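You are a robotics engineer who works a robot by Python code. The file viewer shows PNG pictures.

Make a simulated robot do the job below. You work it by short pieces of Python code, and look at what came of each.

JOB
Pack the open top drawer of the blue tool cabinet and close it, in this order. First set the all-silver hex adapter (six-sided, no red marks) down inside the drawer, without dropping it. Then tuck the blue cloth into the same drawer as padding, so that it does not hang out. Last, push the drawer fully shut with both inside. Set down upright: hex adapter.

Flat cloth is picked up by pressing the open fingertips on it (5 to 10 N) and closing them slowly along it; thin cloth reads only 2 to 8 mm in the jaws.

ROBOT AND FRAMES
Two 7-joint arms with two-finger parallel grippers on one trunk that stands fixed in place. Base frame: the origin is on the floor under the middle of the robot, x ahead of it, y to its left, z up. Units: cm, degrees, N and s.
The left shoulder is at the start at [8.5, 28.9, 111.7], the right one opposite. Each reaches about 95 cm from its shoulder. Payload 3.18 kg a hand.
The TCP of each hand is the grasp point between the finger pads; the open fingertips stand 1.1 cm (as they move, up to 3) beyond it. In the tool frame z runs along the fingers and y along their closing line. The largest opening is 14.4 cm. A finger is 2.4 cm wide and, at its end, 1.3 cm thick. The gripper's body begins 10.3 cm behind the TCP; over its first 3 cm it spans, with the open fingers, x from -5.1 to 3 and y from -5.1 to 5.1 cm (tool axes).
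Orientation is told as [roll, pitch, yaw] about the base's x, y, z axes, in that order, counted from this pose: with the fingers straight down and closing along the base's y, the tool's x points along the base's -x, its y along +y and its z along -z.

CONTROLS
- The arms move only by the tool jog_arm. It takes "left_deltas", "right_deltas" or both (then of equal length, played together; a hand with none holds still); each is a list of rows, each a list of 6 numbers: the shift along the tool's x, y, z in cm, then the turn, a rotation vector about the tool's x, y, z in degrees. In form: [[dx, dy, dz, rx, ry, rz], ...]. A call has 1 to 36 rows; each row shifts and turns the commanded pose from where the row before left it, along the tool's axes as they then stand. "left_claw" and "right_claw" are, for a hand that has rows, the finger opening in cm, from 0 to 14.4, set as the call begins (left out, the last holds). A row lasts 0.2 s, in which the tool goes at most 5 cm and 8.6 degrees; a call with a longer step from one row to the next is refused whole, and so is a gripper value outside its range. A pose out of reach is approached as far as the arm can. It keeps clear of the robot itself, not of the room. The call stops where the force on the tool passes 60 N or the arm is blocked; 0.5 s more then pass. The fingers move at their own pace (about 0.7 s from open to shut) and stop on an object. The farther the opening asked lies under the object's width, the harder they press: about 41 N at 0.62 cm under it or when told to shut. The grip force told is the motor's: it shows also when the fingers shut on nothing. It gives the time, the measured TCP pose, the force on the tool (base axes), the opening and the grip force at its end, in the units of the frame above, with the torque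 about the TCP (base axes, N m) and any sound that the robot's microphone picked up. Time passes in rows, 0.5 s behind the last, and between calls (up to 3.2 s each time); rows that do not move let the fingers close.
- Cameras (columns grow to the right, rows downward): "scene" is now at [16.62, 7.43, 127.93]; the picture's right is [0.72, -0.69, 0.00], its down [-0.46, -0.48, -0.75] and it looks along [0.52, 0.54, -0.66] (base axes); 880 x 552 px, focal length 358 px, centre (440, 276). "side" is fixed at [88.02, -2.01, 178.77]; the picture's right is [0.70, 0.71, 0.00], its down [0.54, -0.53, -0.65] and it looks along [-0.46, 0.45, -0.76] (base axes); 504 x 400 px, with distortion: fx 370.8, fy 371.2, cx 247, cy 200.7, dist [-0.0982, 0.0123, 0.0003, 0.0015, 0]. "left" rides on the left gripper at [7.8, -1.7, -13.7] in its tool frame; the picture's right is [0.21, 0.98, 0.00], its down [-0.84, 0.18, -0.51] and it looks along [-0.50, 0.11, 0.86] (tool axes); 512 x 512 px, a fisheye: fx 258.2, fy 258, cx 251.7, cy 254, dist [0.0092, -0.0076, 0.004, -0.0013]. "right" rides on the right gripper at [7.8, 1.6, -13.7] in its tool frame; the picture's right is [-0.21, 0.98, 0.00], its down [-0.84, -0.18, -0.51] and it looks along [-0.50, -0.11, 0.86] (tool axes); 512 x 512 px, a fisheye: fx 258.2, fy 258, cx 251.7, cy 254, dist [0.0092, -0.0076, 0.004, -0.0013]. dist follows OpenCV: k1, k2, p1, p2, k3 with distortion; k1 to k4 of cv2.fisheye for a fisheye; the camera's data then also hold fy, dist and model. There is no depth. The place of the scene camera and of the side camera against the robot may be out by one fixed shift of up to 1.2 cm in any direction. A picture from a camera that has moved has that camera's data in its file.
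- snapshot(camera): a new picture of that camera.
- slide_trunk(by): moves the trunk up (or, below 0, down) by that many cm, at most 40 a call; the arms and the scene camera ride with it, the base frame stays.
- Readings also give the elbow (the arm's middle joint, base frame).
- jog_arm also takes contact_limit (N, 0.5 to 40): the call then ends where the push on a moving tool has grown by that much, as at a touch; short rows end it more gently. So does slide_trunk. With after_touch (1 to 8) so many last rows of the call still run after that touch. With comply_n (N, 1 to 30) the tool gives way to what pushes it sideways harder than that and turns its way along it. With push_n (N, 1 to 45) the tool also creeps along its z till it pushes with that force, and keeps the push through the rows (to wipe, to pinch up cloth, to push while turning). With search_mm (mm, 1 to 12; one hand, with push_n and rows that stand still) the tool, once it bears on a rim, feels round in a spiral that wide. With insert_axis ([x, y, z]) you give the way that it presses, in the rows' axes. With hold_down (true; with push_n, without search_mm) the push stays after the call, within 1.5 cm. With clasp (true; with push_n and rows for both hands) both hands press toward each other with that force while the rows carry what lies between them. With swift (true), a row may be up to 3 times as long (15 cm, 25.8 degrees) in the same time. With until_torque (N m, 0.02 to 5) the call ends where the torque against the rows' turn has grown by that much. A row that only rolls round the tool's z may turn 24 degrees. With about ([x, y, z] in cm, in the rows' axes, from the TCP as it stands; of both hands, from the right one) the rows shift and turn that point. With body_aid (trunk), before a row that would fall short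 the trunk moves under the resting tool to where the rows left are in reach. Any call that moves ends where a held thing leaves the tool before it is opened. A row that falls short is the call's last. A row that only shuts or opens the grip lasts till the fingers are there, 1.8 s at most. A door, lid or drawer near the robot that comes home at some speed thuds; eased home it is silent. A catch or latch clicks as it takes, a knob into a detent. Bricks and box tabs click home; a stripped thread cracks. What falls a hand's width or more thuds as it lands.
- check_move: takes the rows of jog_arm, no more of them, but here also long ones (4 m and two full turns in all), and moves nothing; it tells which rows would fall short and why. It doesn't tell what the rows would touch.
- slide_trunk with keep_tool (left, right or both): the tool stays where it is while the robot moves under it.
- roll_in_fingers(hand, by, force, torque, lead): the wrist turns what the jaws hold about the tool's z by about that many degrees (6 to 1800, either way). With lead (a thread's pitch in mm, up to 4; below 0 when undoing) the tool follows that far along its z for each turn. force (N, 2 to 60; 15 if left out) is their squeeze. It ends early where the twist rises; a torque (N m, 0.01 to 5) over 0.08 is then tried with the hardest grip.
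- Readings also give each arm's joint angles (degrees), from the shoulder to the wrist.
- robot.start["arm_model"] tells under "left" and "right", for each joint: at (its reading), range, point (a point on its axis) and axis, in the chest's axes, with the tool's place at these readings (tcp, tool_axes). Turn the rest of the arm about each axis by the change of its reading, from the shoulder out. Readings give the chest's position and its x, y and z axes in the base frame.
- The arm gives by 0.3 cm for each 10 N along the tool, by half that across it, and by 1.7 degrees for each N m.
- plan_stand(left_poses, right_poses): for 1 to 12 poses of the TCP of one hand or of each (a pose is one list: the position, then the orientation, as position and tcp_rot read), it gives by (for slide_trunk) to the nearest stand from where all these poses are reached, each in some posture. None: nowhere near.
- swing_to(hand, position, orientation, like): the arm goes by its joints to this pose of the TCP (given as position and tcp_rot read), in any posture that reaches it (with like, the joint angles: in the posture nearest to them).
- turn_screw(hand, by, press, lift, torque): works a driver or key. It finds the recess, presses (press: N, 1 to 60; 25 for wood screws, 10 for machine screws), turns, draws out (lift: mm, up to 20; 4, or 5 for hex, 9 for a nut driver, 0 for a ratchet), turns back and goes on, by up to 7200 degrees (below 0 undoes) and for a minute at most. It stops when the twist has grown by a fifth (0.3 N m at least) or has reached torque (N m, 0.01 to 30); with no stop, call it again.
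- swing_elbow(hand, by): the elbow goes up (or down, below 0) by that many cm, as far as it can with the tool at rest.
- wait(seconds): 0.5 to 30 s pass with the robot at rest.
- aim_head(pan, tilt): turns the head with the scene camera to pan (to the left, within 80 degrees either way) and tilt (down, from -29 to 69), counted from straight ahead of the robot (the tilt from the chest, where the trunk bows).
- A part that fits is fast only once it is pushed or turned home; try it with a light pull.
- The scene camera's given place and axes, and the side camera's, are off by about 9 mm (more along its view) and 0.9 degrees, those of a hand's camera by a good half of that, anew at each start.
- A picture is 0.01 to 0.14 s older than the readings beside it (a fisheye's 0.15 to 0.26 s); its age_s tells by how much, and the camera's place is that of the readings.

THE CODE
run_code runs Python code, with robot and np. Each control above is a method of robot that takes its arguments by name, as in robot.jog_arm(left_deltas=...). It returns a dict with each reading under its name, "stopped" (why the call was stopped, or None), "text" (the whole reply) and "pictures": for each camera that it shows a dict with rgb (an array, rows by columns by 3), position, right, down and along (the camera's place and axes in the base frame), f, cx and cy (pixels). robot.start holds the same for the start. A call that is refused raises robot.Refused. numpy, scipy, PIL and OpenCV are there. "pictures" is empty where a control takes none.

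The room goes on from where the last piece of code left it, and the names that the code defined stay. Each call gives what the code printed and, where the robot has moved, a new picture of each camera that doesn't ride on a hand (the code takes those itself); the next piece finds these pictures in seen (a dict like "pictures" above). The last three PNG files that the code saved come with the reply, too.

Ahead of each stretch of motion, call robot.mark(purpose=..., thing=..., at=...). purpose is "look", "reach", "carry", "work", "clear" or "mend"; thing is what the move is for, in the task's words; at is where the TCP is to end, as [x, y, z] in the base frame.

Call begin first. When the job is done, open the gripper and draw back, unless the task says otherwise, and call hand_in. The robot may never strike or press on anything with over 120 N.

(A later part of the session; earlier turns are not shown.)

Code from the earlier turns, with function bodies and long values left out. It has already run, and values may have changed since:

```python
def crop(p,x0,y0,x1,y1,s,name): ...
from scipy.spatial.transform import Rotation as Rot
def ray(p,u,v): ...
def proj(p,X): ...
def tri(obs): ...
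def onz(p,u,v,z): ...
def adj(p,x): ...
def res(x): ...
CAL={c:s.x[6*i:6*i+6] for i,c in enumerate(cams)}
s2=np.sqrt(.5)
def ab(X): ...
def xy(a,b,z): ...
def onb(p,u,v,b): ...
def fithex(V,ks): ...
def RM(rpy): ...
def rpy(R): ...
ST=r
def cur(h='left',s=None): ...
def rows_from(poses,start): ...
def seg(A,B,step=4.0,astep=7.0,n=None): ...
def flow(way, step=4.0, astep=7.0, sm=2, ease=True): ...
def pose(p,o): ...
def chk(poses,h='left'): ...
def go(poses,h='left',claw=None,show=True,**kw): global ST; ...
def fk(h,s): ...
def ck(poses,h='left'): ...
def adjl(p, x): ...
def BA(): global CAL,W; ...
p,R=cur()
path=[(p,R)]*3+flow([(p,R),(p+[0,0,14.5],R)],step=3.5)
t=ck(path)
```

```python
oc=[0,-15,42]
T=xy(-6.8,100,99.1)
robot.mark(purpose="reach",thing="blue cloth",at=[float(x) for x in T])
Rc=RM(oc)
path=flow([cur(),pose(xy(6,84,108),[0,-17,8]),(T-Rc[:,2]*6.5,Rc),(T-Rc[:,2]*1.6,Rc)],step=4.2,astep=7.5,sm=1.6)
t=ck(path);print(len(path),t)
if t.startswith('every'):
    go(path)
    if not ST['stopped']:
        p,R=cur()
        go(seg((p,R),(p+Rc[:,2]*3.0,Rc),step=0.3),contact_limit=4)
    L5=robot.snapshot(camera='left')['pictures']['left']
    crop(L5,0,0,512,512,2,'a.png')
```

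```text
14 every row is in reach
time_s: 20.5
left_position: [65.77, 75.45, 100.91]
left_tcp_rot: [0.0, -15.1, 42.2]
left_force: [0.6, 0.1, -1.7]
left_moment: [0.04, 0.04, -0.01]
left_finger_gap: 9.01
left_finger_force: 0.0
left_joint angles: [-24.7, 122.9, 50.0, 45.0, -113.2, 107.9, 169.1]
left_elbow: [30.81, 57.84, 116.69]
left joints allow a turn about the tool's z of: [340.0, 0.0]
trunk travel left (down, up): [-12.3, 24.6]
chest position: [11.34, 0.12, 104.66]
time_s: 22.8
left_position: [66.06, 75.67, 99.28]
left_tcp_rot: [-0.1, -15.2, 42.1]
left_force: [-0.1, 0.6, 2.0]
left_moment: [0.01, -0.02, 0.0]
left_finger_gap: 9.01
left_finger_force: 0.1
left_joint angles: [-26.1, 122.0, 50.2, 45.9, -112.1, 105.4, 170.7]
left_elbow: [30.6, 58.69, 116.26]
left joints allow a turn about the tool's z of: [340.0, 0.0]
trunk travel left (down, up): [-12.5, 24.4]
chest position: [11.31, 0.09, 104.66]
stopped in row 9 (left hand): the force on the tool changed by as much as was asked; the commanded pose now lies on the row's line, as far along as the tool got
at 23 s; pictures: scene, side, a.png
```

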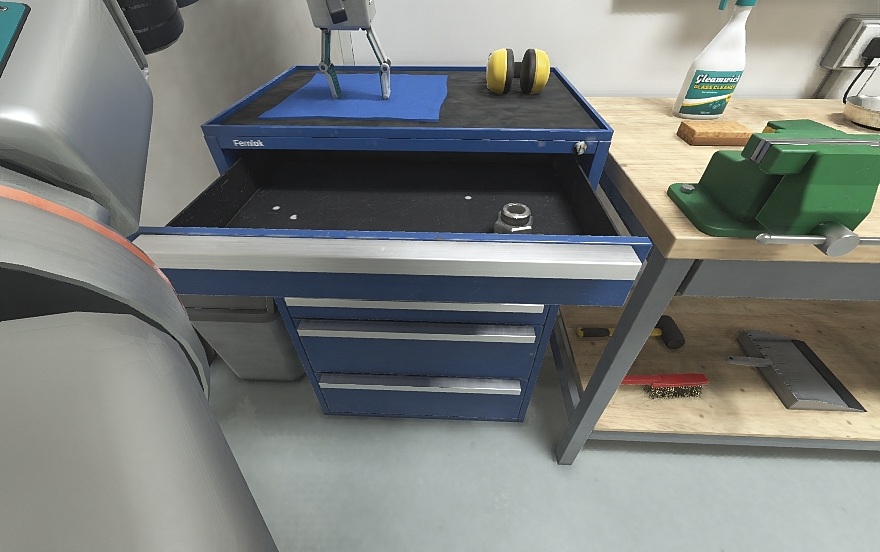

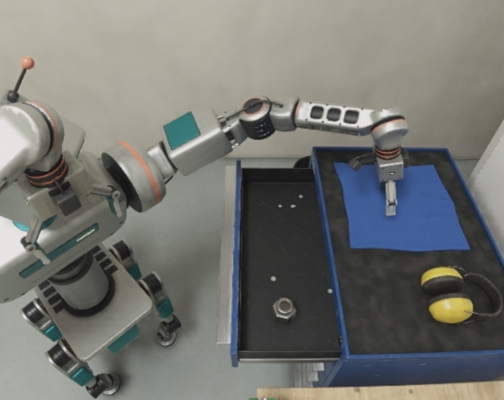

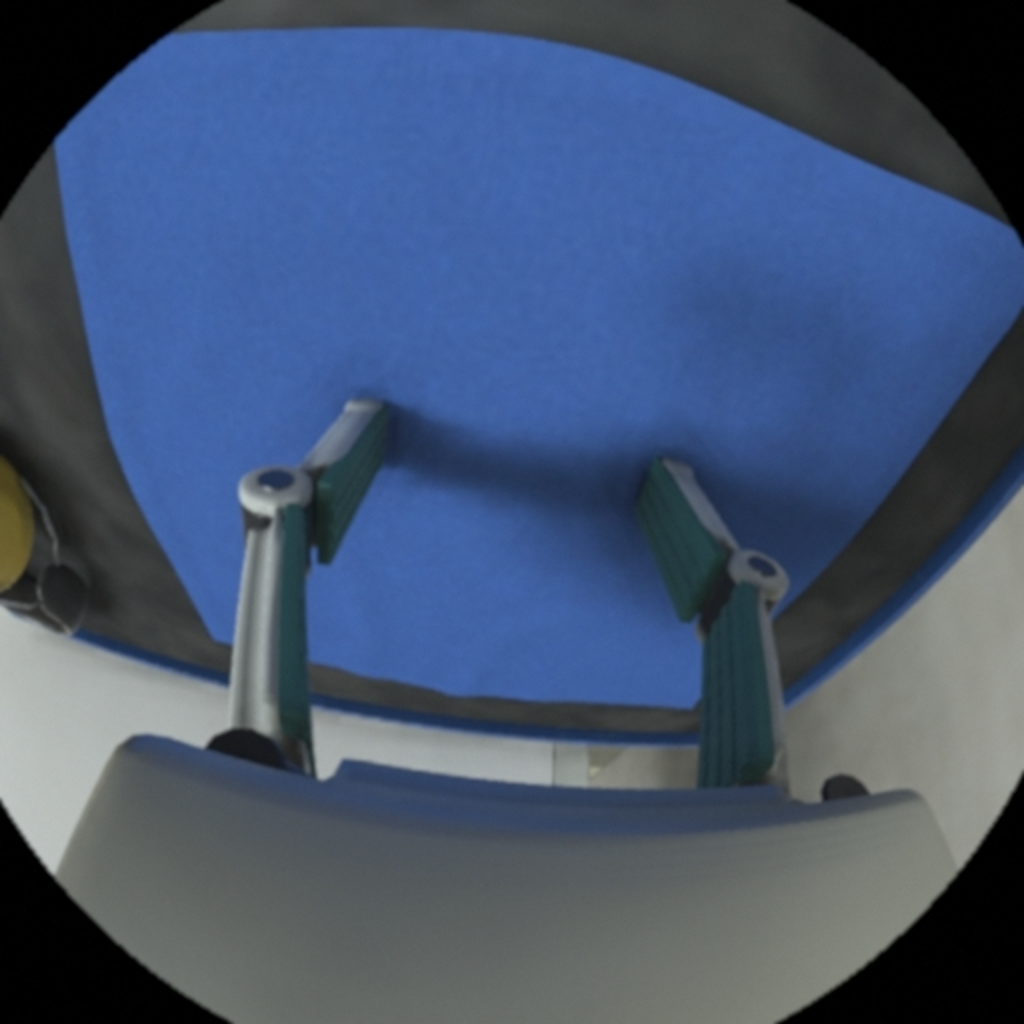

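```python
robot.mark(purpose="work",thing="blue cloth",at=[66.0,75.6,99.9])
Z=[[0,0,0,0,0,0]]
for cl,n in [(None,2),(6.8,1),(4.6,1),(2.4,1),(0,3)]:
    kw={} if cl is None else {'left_claw':cl}
    ST=robot.jog_arm(left_deltas=Z*n,push_n=7,**kw)
    print(cl,ST['time_s'],ST['left_position'],ST['left_force'],ST['left_finger_gap'],ST['left_finger_force'],ST['stopped'])
    if ST['stopped']: break
print(ST['text'])
L6=robot.snapshot(camera='left')['pictures']['left']
crop(L6,0,0,512,512,2,'a.png')
```

```text
None 23.4 [66.06, 75.72, 99.1] [-1.1, -1.1, 4.8] 9.01 1.0 None
6.8 24.7 [66.05, 75.62, 99.33] [-0.1, 0.8, 7.8] 6.69 0.2 None
4.6 25.7 [66.03, 75.54, 99.38] [0.5, -1.0, 7.4] 4.31 0.0 None
2.4 30.9 [66.07, 75.6, 99.39] [1.2, -1.1, 7.8] 2.27 0.1 None
0 32.1 [66.26, 75.53, 99.27] [-0.3, -1.2, 7.0] 0.86 33.4 None
time_s: 32.1
left_position: [66.26, 75.53, 99.27]
left_tcp_rot: [-0.2, -15.4, 41.7]
left_force: [-0.3, -1.2, 7.0]
left_mean force: [0.72, -0.92, 6.81]
left_moment: [-0.08, 0.04, -0.08]
left_finger_gap: 0.86
left_finger_force: 33.4
left_joint angles: [-26.0, 122.1, 49.8, 45.7, -111.5, 105.0, 170.3]
left_elbow: [30.88, 58.44, 116.04]
right_position: [35.94, 4.24, 120.98]
right_tcp_rot: [0.0, 3.6, 0.0]
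right_force: [-0.5, 0.3, 0.5]
right_mean force: [-0.13, -0.5, -0.35]
right_moment: [-0.02, 0.02, 0.01]
right_finger_gap: 14.36
right_finger_force: 0.1
right_joint angles: [165.1, 1.2, -78.2, 75.9, -90.6, 140.6, -143.7]
right_elbow: [35.39, -26.2, 132.77]
left joints allow a turn about the tool's z of: [340.0, 0.0]
trunk travel left (down, up): [-12.5, 24.4]
chest position: [11.32, -0.13, 104.69]
chest axes: [[0.9171, 0.0002, -0.3986], [0.0, 1.0, 0.0006], [0.3986, -0.0006, 0.9171]]
head pan, tilt: [46.4, 41.6]
at 32 s; pictures: scene, side, a.png
```

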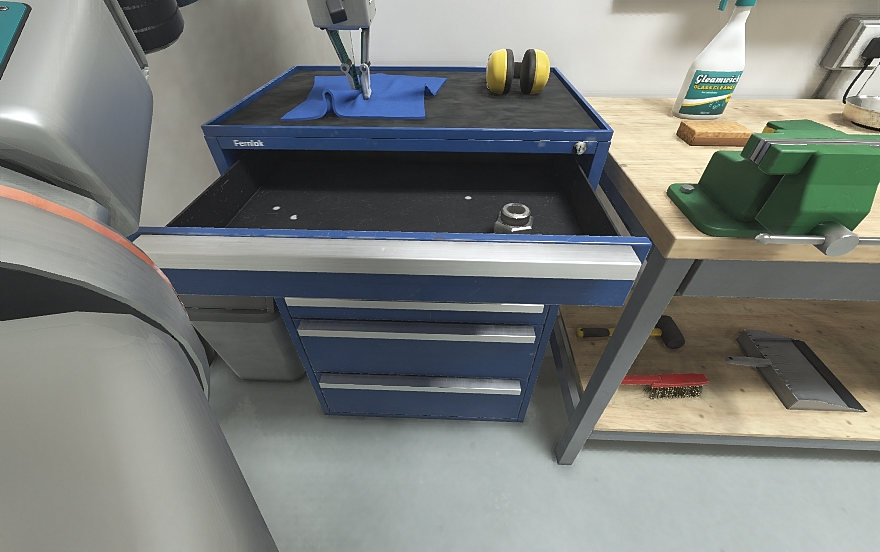

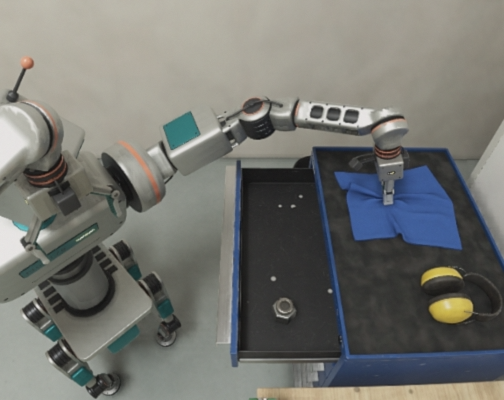

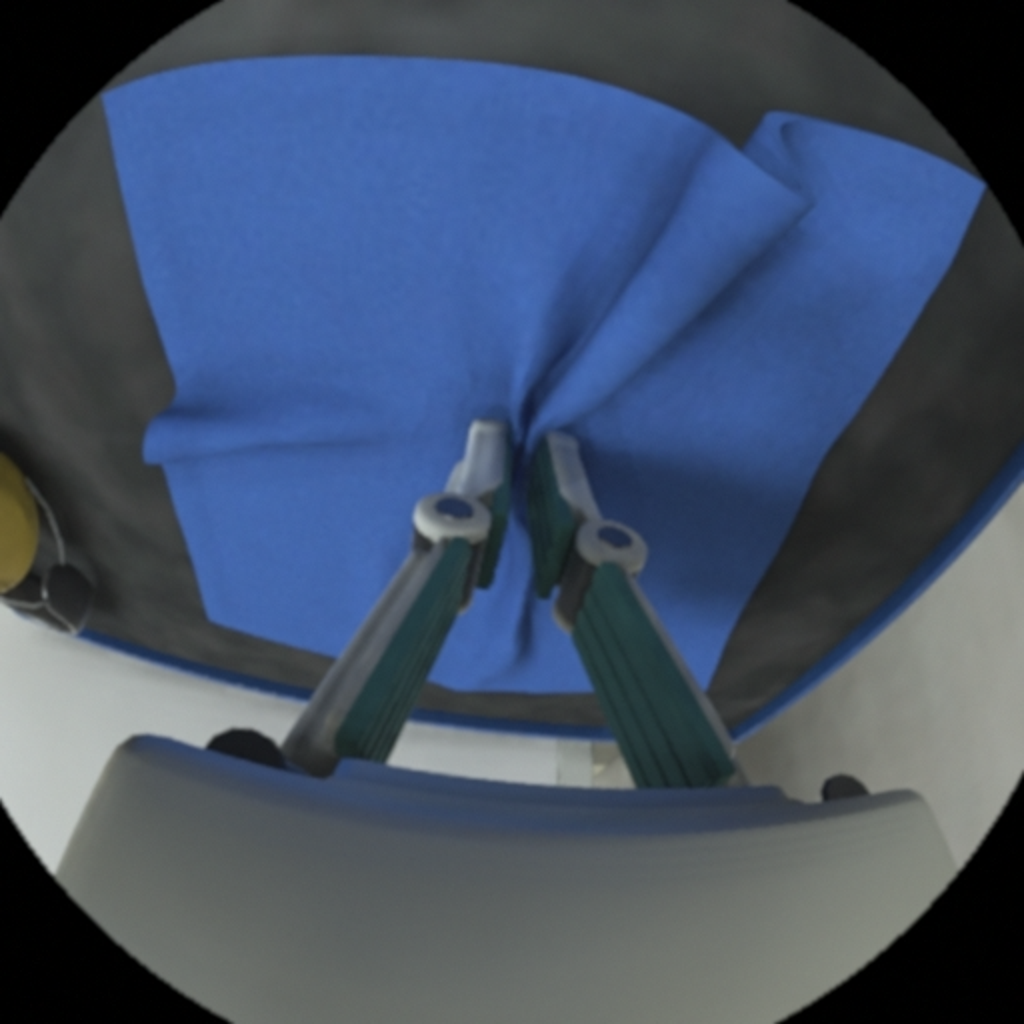

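```python
end=pose(xy(-9,71,123),[0,-10,-25])
robot.mark(purpose="carry",thing="blue cloth",at=[float(x) for x in xy(6,70,89)])
path=flow([cur(),pose(xy(-6.8,97.5,108),[0,-21,40]),pose(xy(-7,92,121),[0,-27,26]),pose(xy(-8,82,126),[0,-20,2]),end],step=2.8,astep=5.5,sm=1.6)
t=ck(path);print(len(path),t)
if t.startswith('every'):
    go(path)
    L7=robot.snapshot(camera='left')['pictures']['left']
    crop(L7,0,0,512,512,2,'a.png')
```

```text
21 every row is in reach
time_s: 37.0
left_position: [43.9, 56.72, 122.9]
left_tcp_rot: [-0.4, -9.6, -24.6]
left_force: [-0.7, -0.1, -0.9]
left_moment: [-0.02, 0.02, 0.13]
left_finger_gap: 0.8
left_finger_force: 32.1
left_joint angles: [31.6, 129.8, 18.9, 74.9, -109.5, 149.9, 95.9]
left_elbow: [12.69, 56.21, 128.28]
left joints allow a turn about the tool's z of: [270.0, -80.0]
trunk travel left (down, up): [-12.5, 24.4]
chest position: [11.31, 0.06, 104.62]
at 38 s; pictures: scene, side, a.png
```

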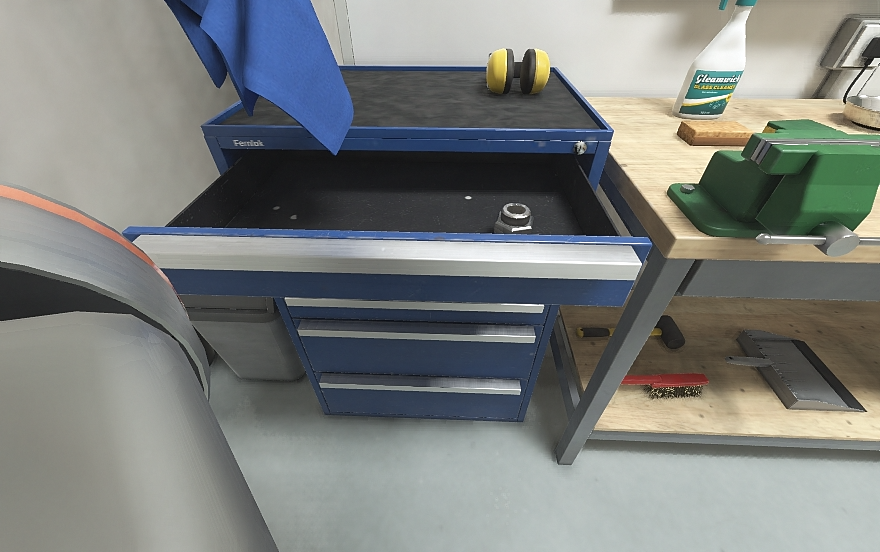

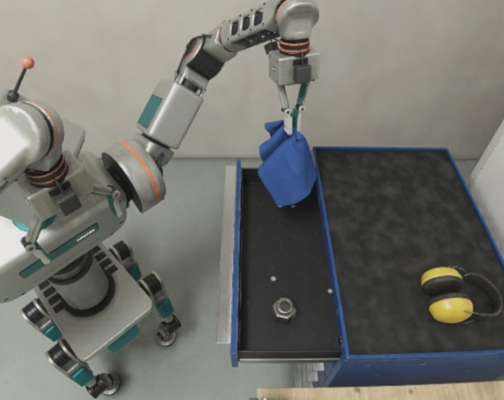

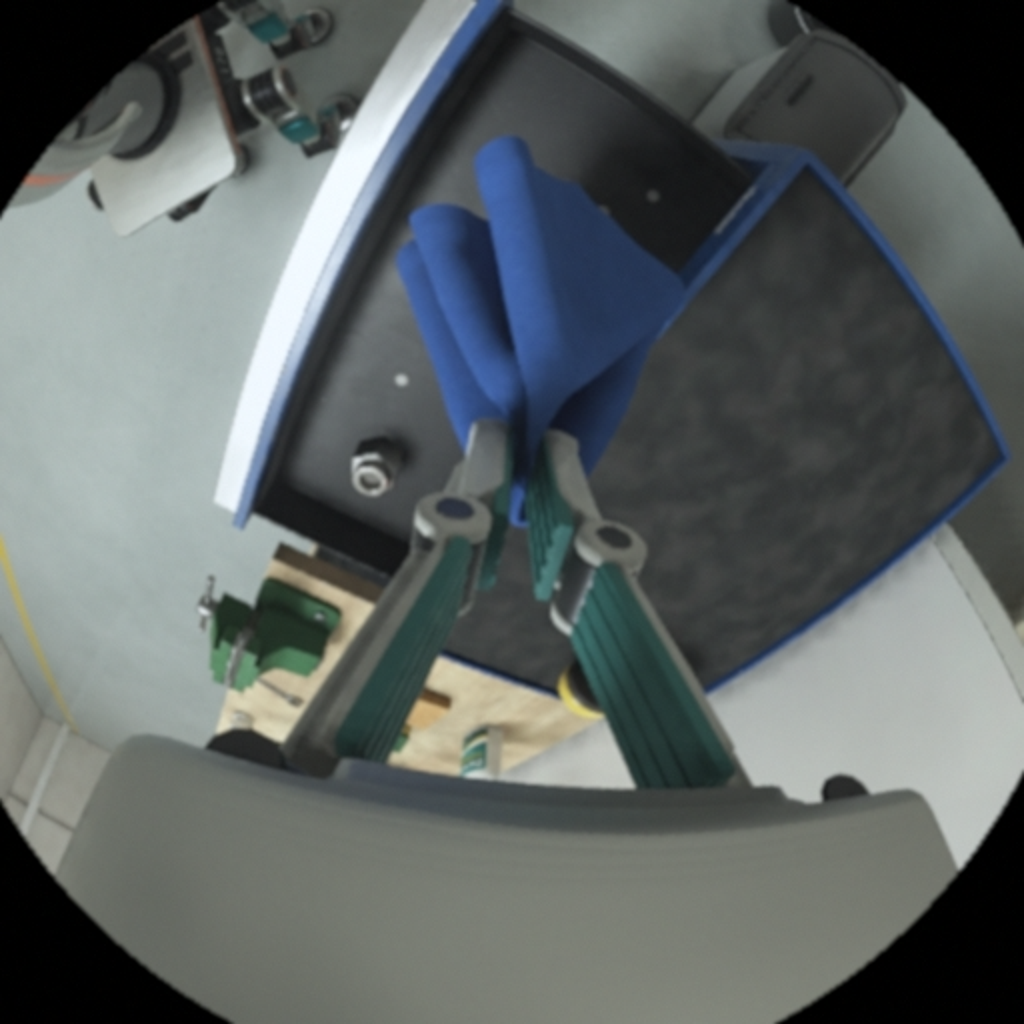

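```python
S7=seen['scene'];D7=seen['side']
crop(D7,230,90,350,230,8,'a.png')
crop(S7,140,0,400,180,4,'b.png')
s7=adjl(S7,CAL[0]);d7=adjl(D7,CAL[1]);l7=adjl(L7,CAL[2])
X,e=tri([(s7,335,155),(d7,280,208)]);print(ab(X),e,proj(l7,X)*2)
for uv in [(258,171),(318,172),(264,123),(259,148),(295,206),(314,188)]:
    print(uv,[ab(onz(d7,*uv,z)) for z in (100,105,110)])
for uv in [(500,138),(415,212),(398,255),(686,290),(578,184)]:
    print(uv,[ab(onz(l7,uv[0]/2,uv[1]/2,z)) for z in (100,105,110)])
```

```text
[-4.28 69.05 97.56] [0.32, 0.32] [468.68930854 319.37274386]
(258, 171) [array([-16.11,  62.96, 100.  ]), array([-11.07,  62.81, 105.  ]), array([ -6.02,  62.65, 110.  ])]
(318, 172) [array([-15.75,  80.82, 100.  ]), array([-10.73,  79.52, 105.  ]), array([ -5.71,  78.22, 110.  ])]
(264, 123) [array([-39.23,  65.31, 100.  ]), array([-32.7,  65. , 105. ]), array([-26.18,  64.69, 110.  ])]
(259, 148) [array([-26.42,  63.41, 100.  ]), array([-20.72,  63.23, 105.  ]), array([-15.02,  63.05, 110.  ])]
(295, 206) [array([ -2.57,  72.92, 100.  ]), array([  1.61,  72.12, 105.  ]), array([  5.78,  71.33, 110.  ])]
(314, 188) [array([ -9.28,  78.89, 100.  ]), array([ -4.68,  77.71, 105.  ]), array([-7.000e-02,  7.654e+01,  1.100e+02])]
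(500, 138) [array([-17.16,  64.01, 100.  ]), array([-17.24,  64.32, 105.  ]), array([-17.3 ,  64.62, 110.  ])]
(415, 212) [array([-10.05,  61.84, 100.  ]), array([-11.13,  62.45, 105.  ]), array([-12.22,  63.06, 110.  ])]
(398, 255) [array([ -6.8 ,  62.26, 100.  ]), array([ -8.34,  62.81, 105.  ]), array([ -9.89,  63.36, 110.  ])]
(686, 290) [array([-15.75,  80.12, 100.  ]), array([-16.03,  78.13, 105.  ]), array([-16.31,  76.14, 110.  ])]
(578, 184) [array([-17.28,  69.79, 100.  ]), array([-17.33,  69.28, 105.  ]), array([-17.39,  68.75, 110.  ])]
at 38 s; pictures: a.png, b.png
```

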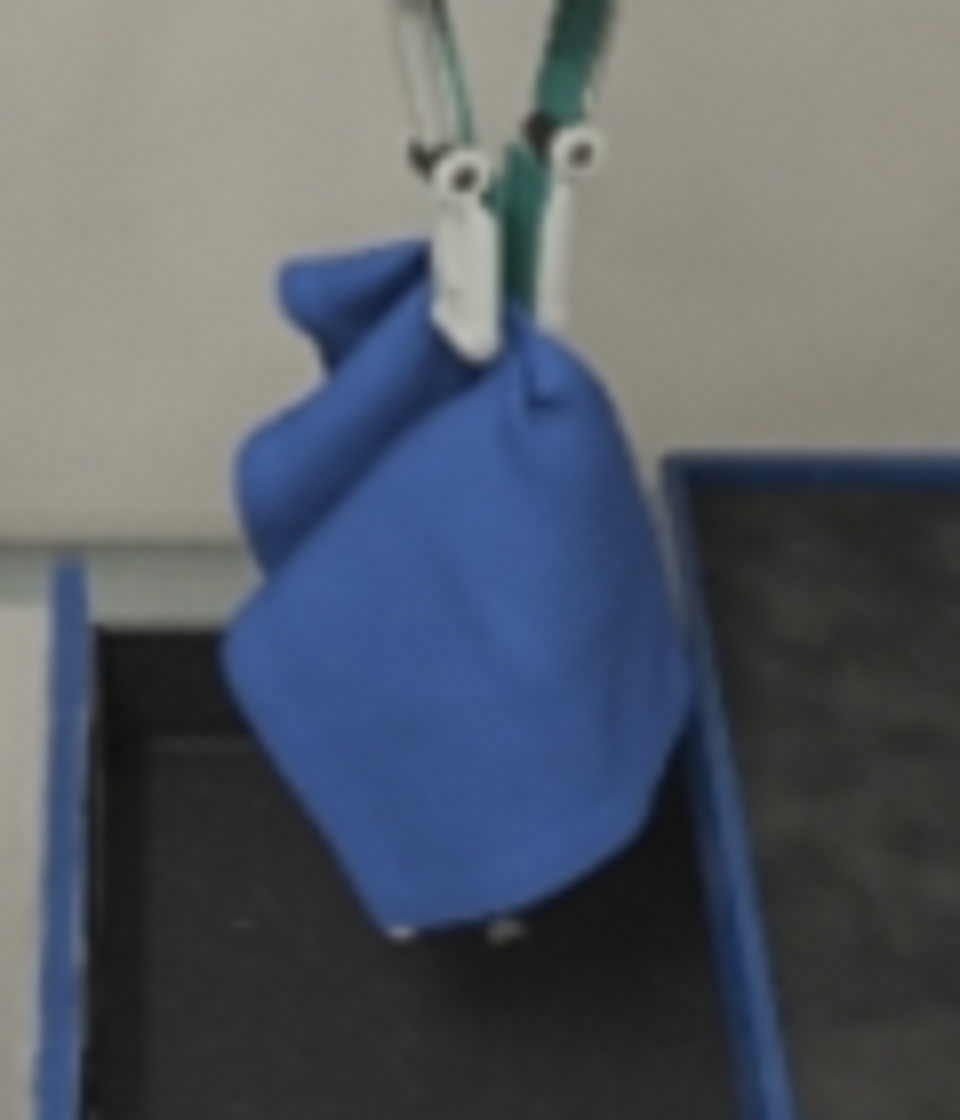

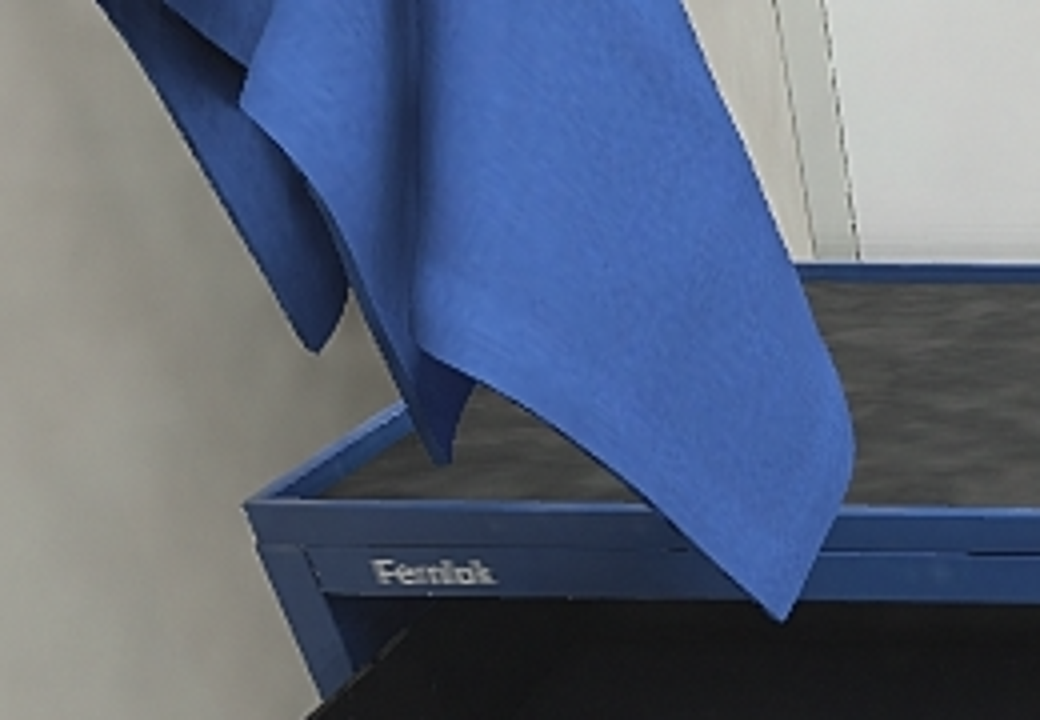

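```python
path=flow([cur(),pose(xy(-11,70,117),[0,-7,-27]),pose(xy(-10.5,70,109),[0,-4,-29]),pose(xy(-1,70,99.5),[0,-2,-32]),pose(xy(6,70,93),[0,0,-33]),pose(xy(8,70,89.2),[0,0,-33])],step=2.0,astep=5,sm=1.6)
t=ck(path);print(len(path),t)
if t.startswith('every'):
    go(path)
    print(fk('left',ST).round(1))
    L8=robot.snapshot(camera='left')['pictures']['left']
    crop(L8,0,0,512,512,2,'a.png')
    crop(robot.snapshot(camera='side')['pictures']['side'],200,130,400,380,4,'b.png')
```

```text
24 every row is in reach
time_s: 44.0
left_position: [55.4, 43.82, 89.11]
left_tcp_rot: [0.3, 0.2, -33.3]
left_force: [0.1, -0.1, 0.7]
left_moment: [0.0, 0.01, 0.15]
left_finger_gap: 0.8
left_finger_force: 31.8
left_joint angles: [-12.2, 118.1, 37.2, 108.7, -99.1, 98.3, 150.7]
left_elbow: [26.0, 60.02, 117.89]
left joints allow a turn about the tool's z of: [320.0, -20.0]
trunk travel left (down, up): [-12.5, 24.4]
chest position: [11.18, -0.04, 104.9]
[[ 13.   21.5 104.1]
 [ 13.   28.8 104.1]
 [ 16.   38.5 108.3]
 [ 25.9  60.  118.1]
 [ 36.5  56.4 117.6]
 [ 55.2  43.8 114.3]
 [ 55.2  43.8 108.8]
 [ 55.2  43.9  89.2]]
at 44 s; pictures: scene, side, a.png, b.png
```

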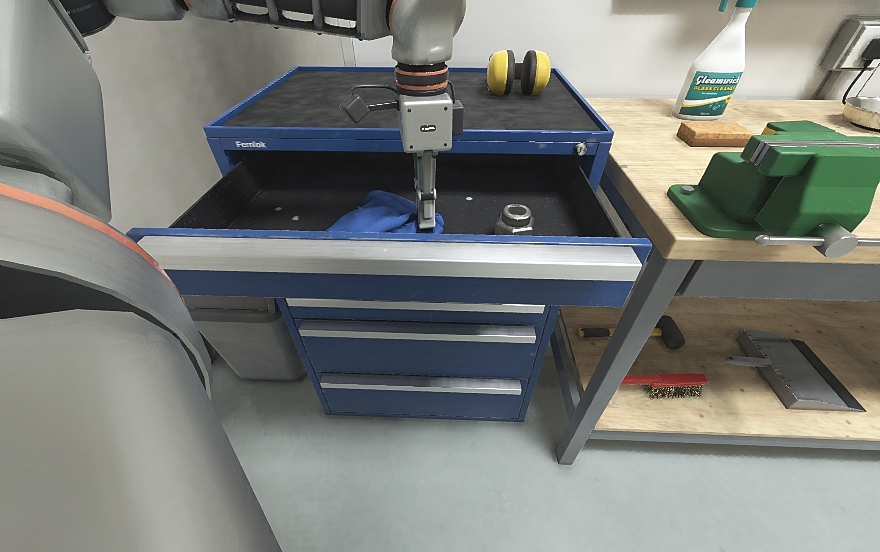

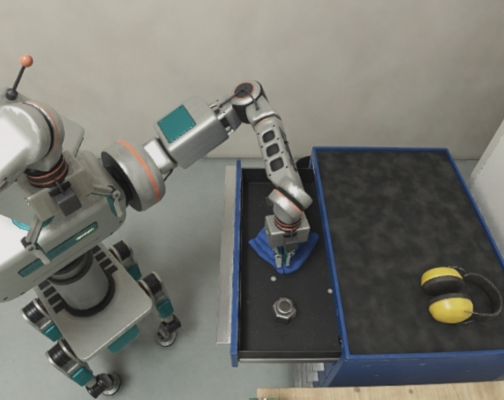

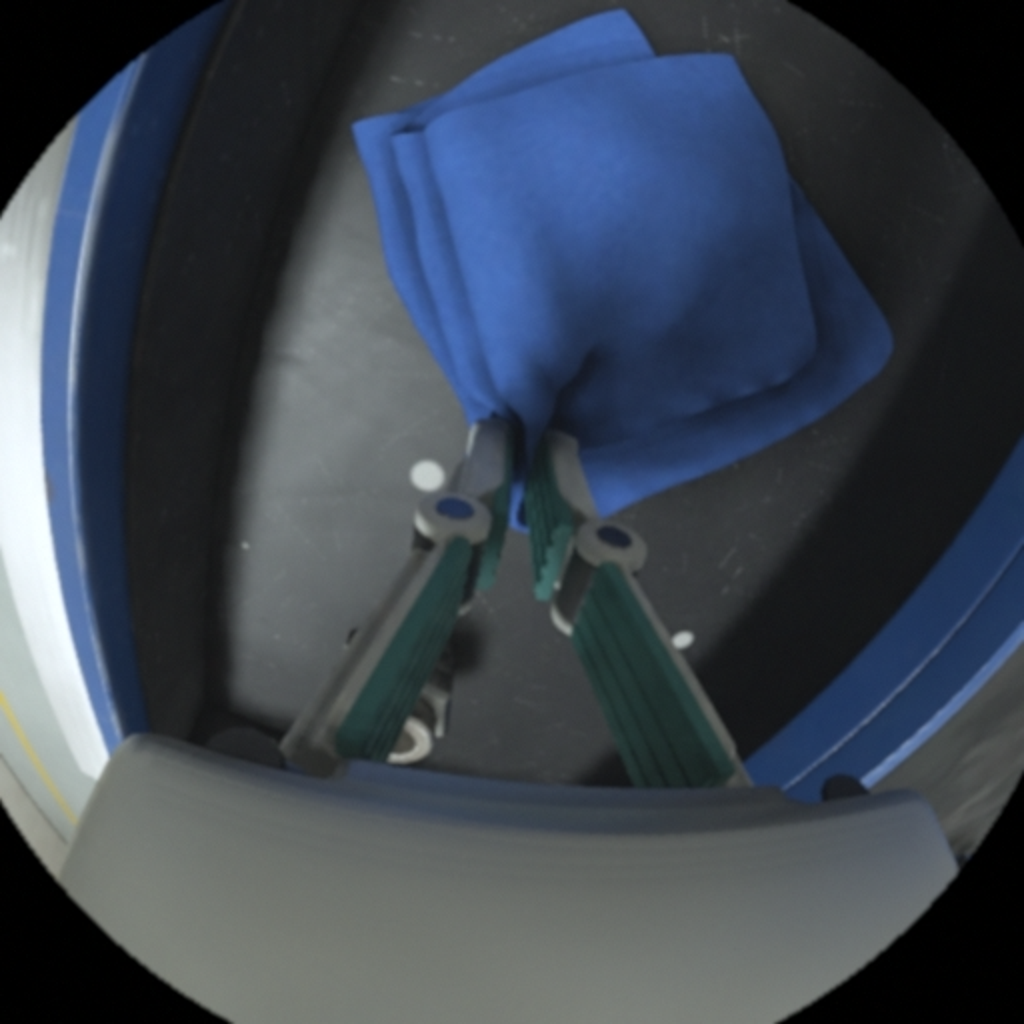

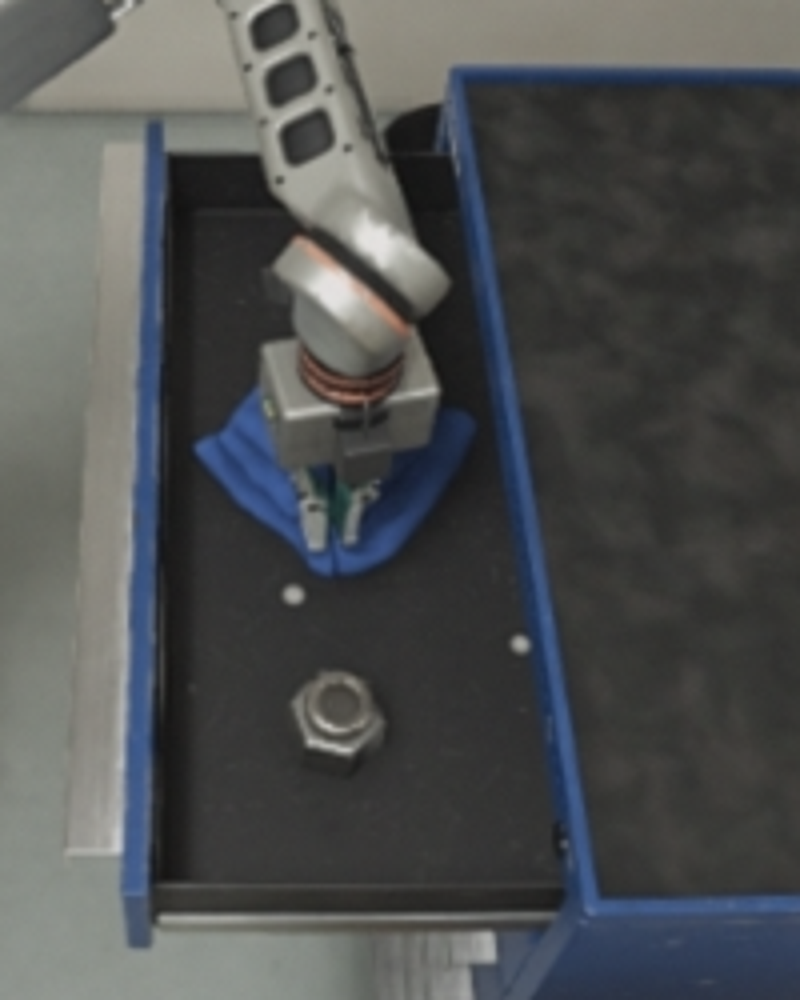

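```python
p,R=cur()
robot.mark(purpose="clear",thing="blue cloth",at=[float(p[0]),float(p[1]),102.0])
path=[(p,R)]*2+flow([(p,R),(p+[0,0,12.5],R)],step=3.0)
go(path,claw=5.0)
L9=robot.snapshot(camera='left')['pictures']['left']
S9=robot.snapshot(camera='scene')['pictures']['scene']
crop(L9,0,0,512,512,2,'a.png')
crop(S9,260,130,620,430,4,'b.png')
def lean(yaw,phi): return Rot.from_rotvec(np.radians(phi)*np.array([s2,-s2,0])).as_matrix()@RM([0,0,yaw])
for a in [5,12]:
  for yw in [-45,-20,10]:
    for phi in [0,12,25]:
        Q=lean(yw,phi)
        print(a,yw,phi,ck([(xy(a,49,102),Q),(xy(a,48.5,92.5),Q),(xy(a,63,92.5),Q),(xy(a,78,92.5),Q)])[:130])
```

```text
time_s: 46.8
left_position: [55.14, 43.84, 101.61]
left_tcp_rot: [0.2, 0.1, -33.2]
left_force: [-0.6, 0.5, 0.8]
left_moment: [0.04, 0.03, 0.01]
left_finger_gap: 4.95
left_finger_force: 0.1
left_joint angles: [0.8, 125.2, 36.8, 99.5, -94.4, 113.5, 137.9]
left_elbow: [24.29, 57.14, 123.45]
left joints allow a turn about the tool's z of: [310.0, -30.0]
trunk travel left (down, up): [-12.5, 24.4]
chest position: [11.51, 0.06, 104.47]
5 -45 0 every row is in reach
5 -45 12 left hand would fall short: row 2 (row 2: joint 4, 7 at its end (1 is at the shoulder); short by 4.9 cm and 0.0 degrees; another p
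5 -45 25 left hand would fall short: row 2, 3 (row 2: joint 4, 7 at its end (1 is at the shoulder); short by 9.7 cm and 0.0 degrees; anothe
5 -20 0 left hand would fall short: row 2, 3 (row 2: joint 2, 7 at its end (1 is at the shoulder); short by 6.0 cm and 0.0 degrees; anothe
5 -20 12 left hand would fall short: row 2 (row 2: joint 6, 7 at its end (1 is at the shoulder); short by 9.0 cm and 0.0 degrees; another p
5 -20 25 left hand would fall short: row 1, 2, 3 (row 1: joint 4, 6, 7 at its end (1 is at the shoulder); short by 1.4 cm and 2.0 degrees; 
5 10 0 left hand would fall short: row 1, 2, 3, 4 (row 1: joint 6, 7 at its end (1 is at the shoulder); short by 6.0 cm and 12.0 degrees;
5 10 12 left hand would fall short: row 1, 2, 3, 4 (row 1: joint 6, 7 at its end (1 is at the shoulder); short by 6.5 cm and 13.0 degrees;
5 10 25 left hand would fall short: row 1, 2, 3, 4 (row 1: joint 6, 7 at its end (1 is at the shoulder); short by 7.1 cm and 16.0 degrees;
12 -45 0 every row is in reach
12 -45 12 every row is in reach
12 -45 25 left hand would fall short: row 2 (row 2: joint 4, 7 at its end (1 is at the shoulder); short by 1.8 cm and 0.0 degrees; another p
12 -20 0 left hand would fall short: row 2, 3 (row 2: joint 1, 6, 7 at its end (1 is at the shoulder); short by 5.5 cm and 0.0 degrees; ano
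12 -20 12 left hand would fall short: row 1, 2 (row 1: joint 6, 7 at its end (1 is at the shoulder); short by 0.6 cm and 1.0 degrees; anothe
12 -20 25 left hand would fall short: row 1, 2, 3 (row 1: joint 6, 7 at its end (1 is at the shoulder); short by 1.9 cm and 3.0 degrees; ano
12 10 0 left hand would fall short: row 1, 2, 3, 4 (row 1: joint 6, 7 at its end (1 is at the shoulder); short by 6.6 cm and 13.0 degrees;
12 10 12 left hand would fall short: row 1, 2, 3, 4 (row 1: joint 6, 7 at its end (1 is at the shoulder); short by 7.1 cm and 15.0 degrees;
12 10 25 left hand would fall short: row 1, 2, 3, 4 (row 1: joint 6, 7 at its end (1 is at the shoulder); short by 7.7 cm and 18.0 degrees;
at 47 s; pictures: scene, side, a.png, b.png
```

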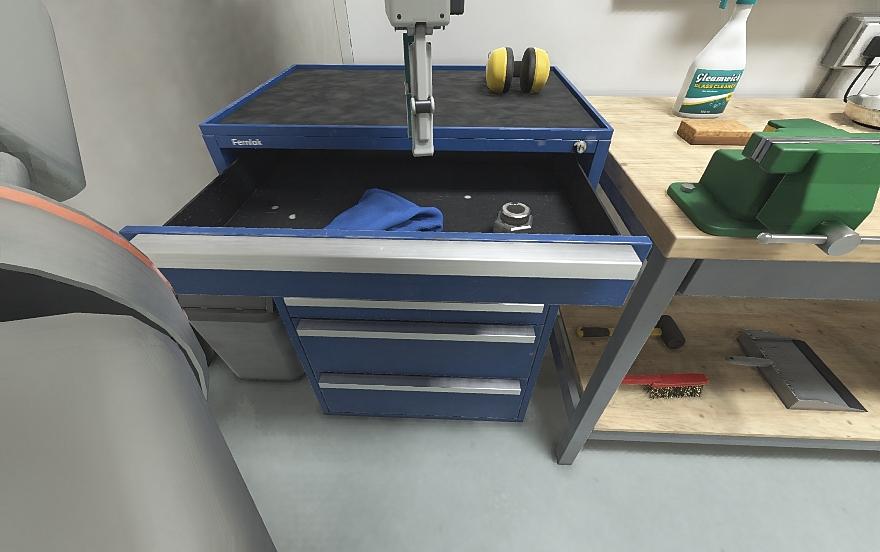

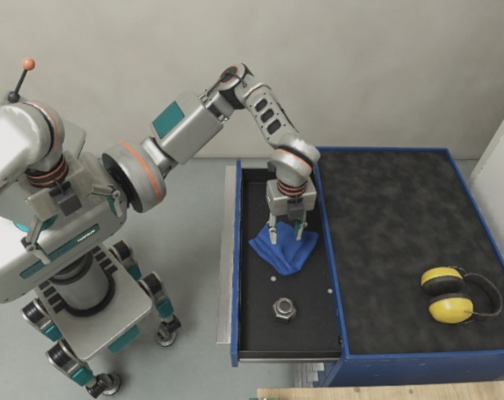

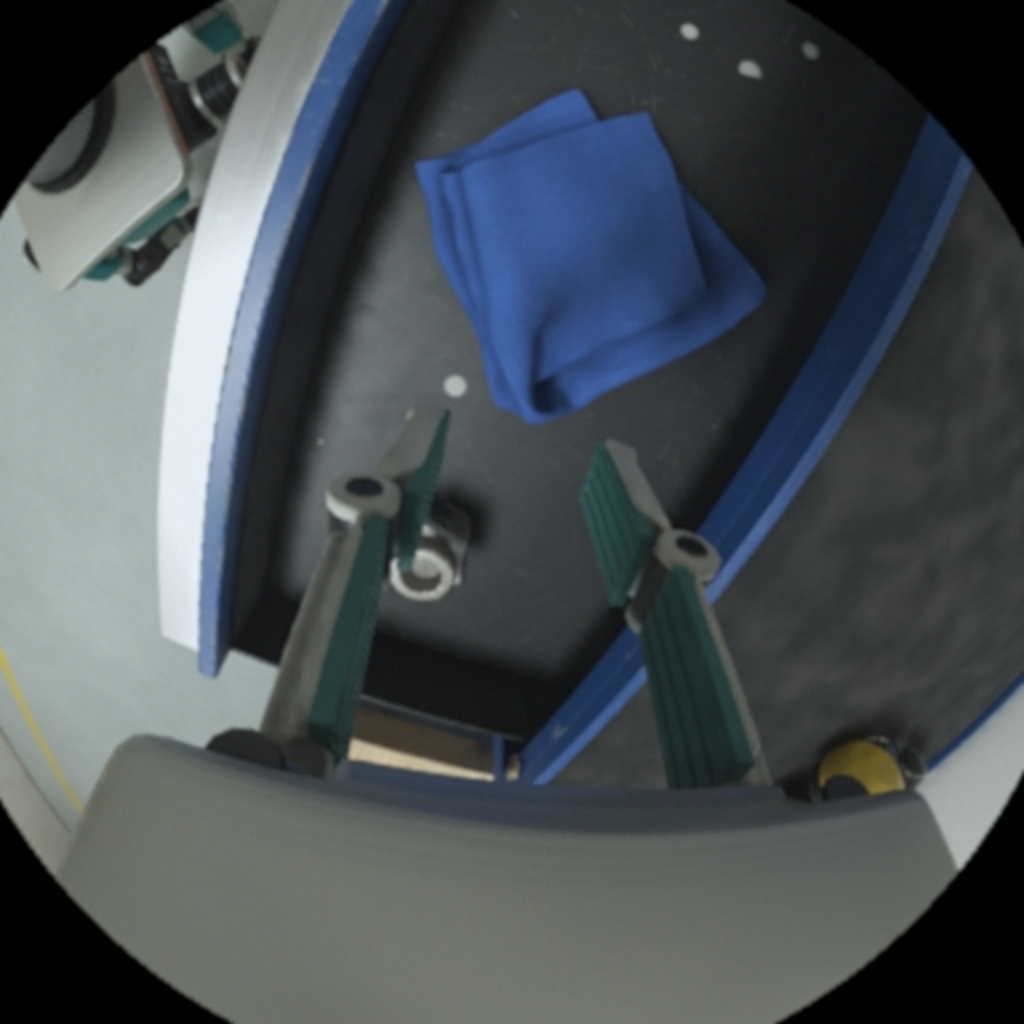

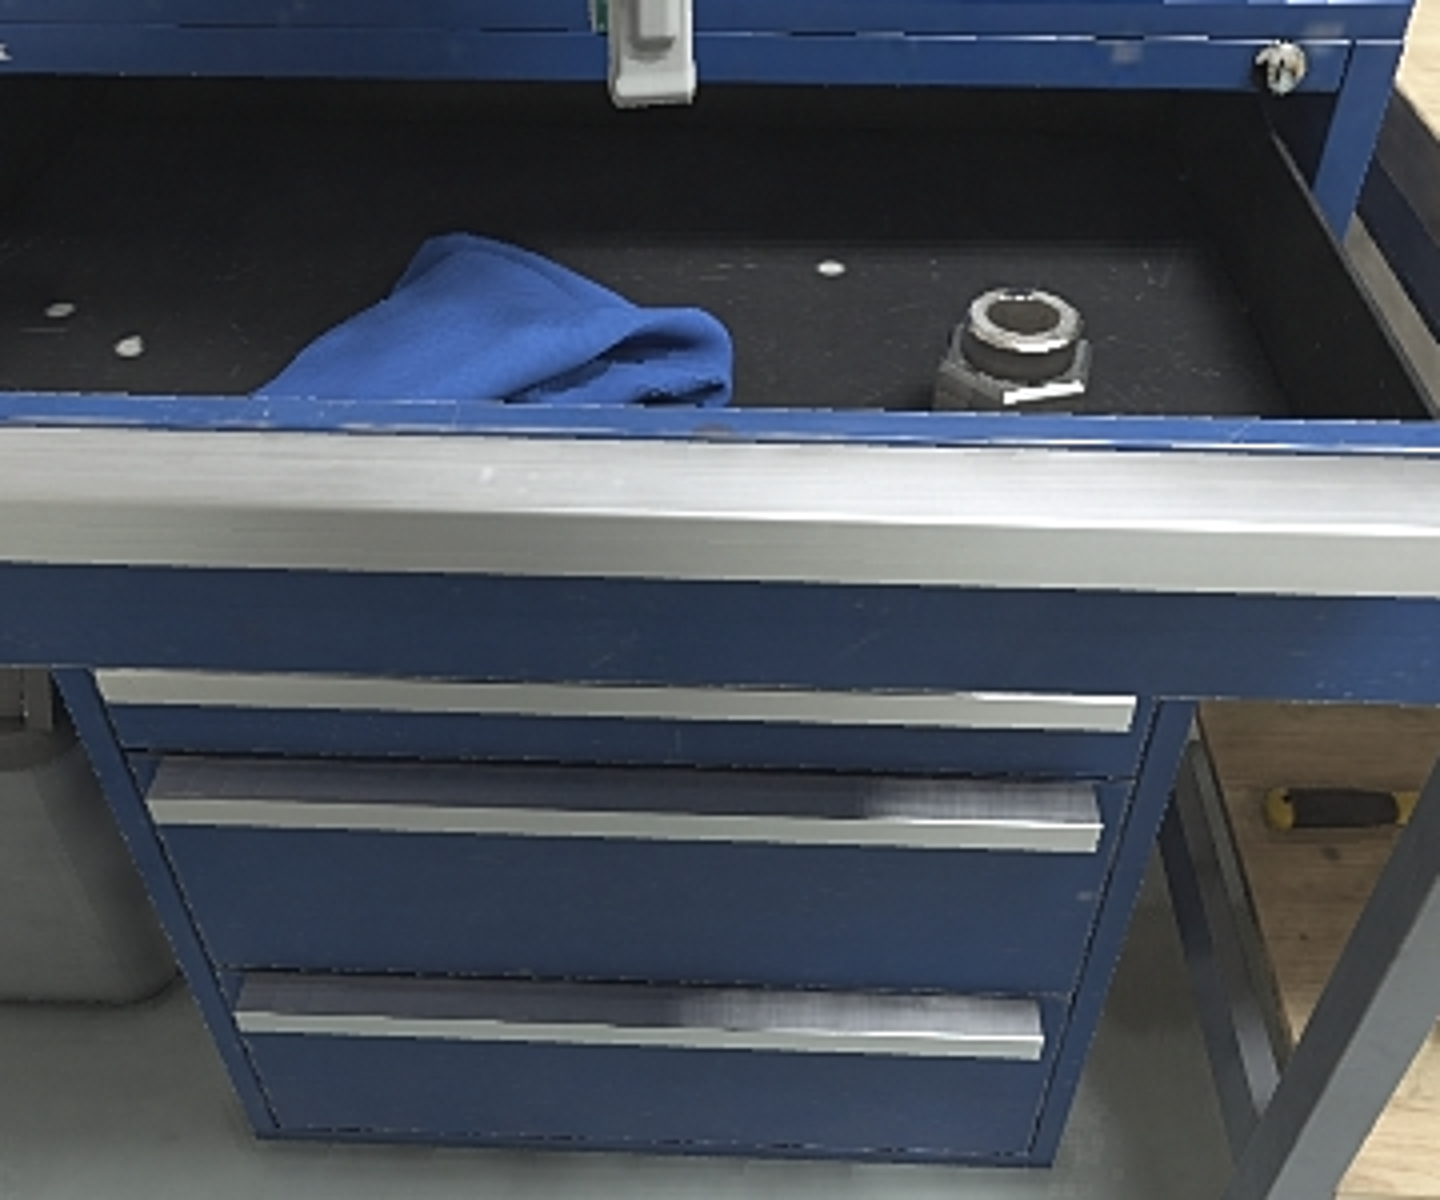

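```python
s9=adjl(S9,CAL[0]);l9=adjl(L9,CAL[2]);d9=adjl(seen['side'],CAL[1])
X,e=tri([(s9,260+455/4,130+236/4),(l9,765/2,292/2),(d9,318,234)]);print('far corner',ab(X),e)
X,e=tri([(s9,260+715/4,130+315/4),(l9,530/2,412/2)]);print('tip',ab(X),e)
X,e=tri([(s9,260+1022/4,130+315/4),(l9,422/2,572/2),(d9,284.5,305.5)]);print('adapter top',ab(X),e)
X,e=tri([(s9,641,261),(l9,163/2,636/2),(d9,216.5,342.5)]);print('handle corner',ab(X),e)
print([onb(s9,260+700/4,130+v/4,52.8) for v in (512,580)], 'lintel',onb(s9,260+800/4,130+83/4,81.5))
for a,yw,phi in [(7,-45,4),(7,-52,6),(9,-45,6),(9,-50,8),(9,-55,8)]:
    Q=lean(yw,phi)
    print(a,yw,phi,ck([(xy(a,49,102),Q),(xy(a,48.3,92.8),Q),(xy(a,63,92.8),Q),(xy(a,78.5,92.8),Q),(xy(a,70,103),Q)])[:130])
```

```text
far corner [-2.98 81.46 86.13] [0.34, 0.32, 0.22]
tip [ 9.6  72.03 87.67] [0.11, 0.11]
adapter top [21.47 69.7  89.3 ] [0.08, 0.23, 0.28]
handle corner [32.68 53.21 93.1 ] [0.15, 0.38, 0.32]
[array([10.12, 52.8 , 93.02]), array([10.09, 52.8 , 90.52])] lintel [12.91 81.5  93.36]
7 -45 4 every row is in reach
7 -52 6 every row is in reach
9 -45 6 every row is in reach
9 -50 8 every row is in reach
9 -55 8 every row is in reach
at 47 s; pictures: scene, side
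```

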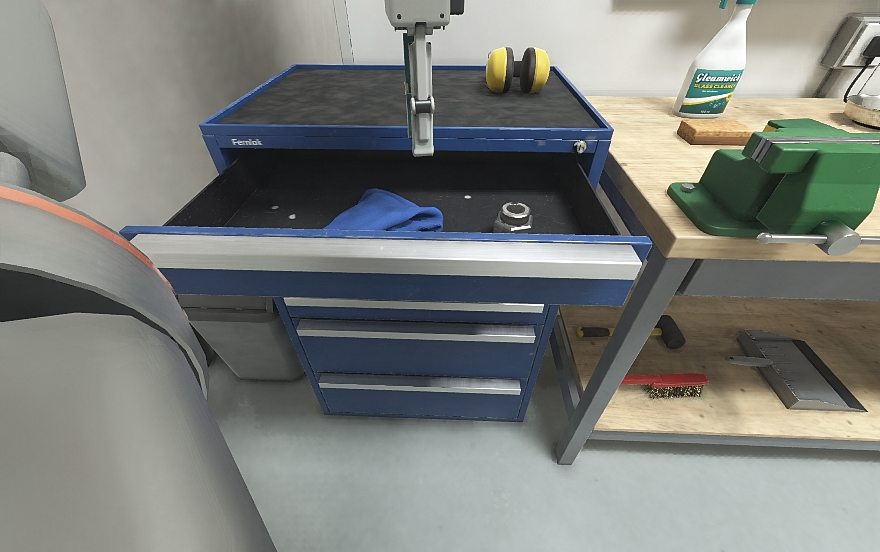

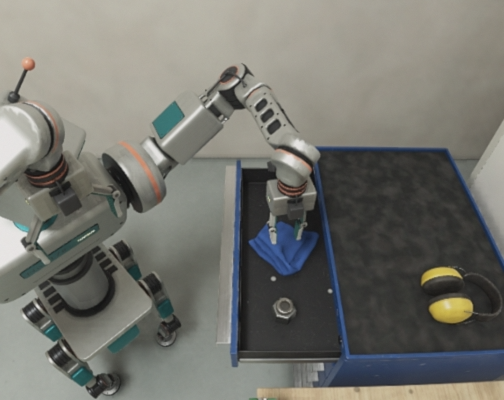

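```python
Q=lean(-48,6)
robot.mark(purpose="reach",thing="top drawer",at=[float(x) for x in xy(8,49,93)])
path=flow([cur(),(xy(8,48.3,101.5),Q),(xy(8,49,93),Q)],step=3.2,sm=1.4)
print(np.array([ab(q) for q,_ in path]))
t=ck(path);print(t)
if t.startswith('every'):
    go(path,claw=0)
    print(np.array([ab(x) for x in fk('left',ST)]))
    L10=robot.snapshot(camera='left')['pictures']['left']
    crop(L10,0,0,512,512,2,'a.png')
```

```text
[[  7.99  68.53 101.6 ]
 [  7.99  65.62 101.59]
 [  7.99  62.71 101.57]
 [  7.99  59.79 101.56]
 [  8.    56.88 101.54]
 [  8.    53.96 101.53]
 [  8.    51.05 101.51]
 [  8.    48.87 100.83]
 [  8.    48.55  98.46]
 [  8.    48.79  95.59]
 [  8.    48.93  93.86]
 [  8.    49.    93.  ]]
every row is in reach
time_s: 49.9
left_position: [40.36, 29.24, 93.04]
left_tcp_rot: [5.9, 0.0, -47.7]
left_force: [0.0, -0.2, 0.2]
left_moment: [0.03, -0.01, -0.02]
left_finger_gap: 0.0
left_finger_force: 32.4
left_joint angles: [10.7, 132.2, 35.5, 141.7, -80.4, 83.2, 172.6]
left_elbow: [21.44, 54.71, 128.02]
left joints allow a turn about the tool's z of: [340.0, 0.0]
trunk travel left (down, up): [-12.5, 24.4]
chest position: [11.35, 0.04, 104.72]
[[ -5.95  24.6  103.93]
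 [-11.11  29.76 103.93]
 [-15.68  36.63 111.09]
 [-23.52  53.74 128.53]
 [-12.55  52.87 126.46]
 [  7.77  46.59 118.1 ]
 [  7.79  47.17 112.63]
 [  7.86  49.21  93.14]]
at 50 s; pictures: scene, side, a.png
```

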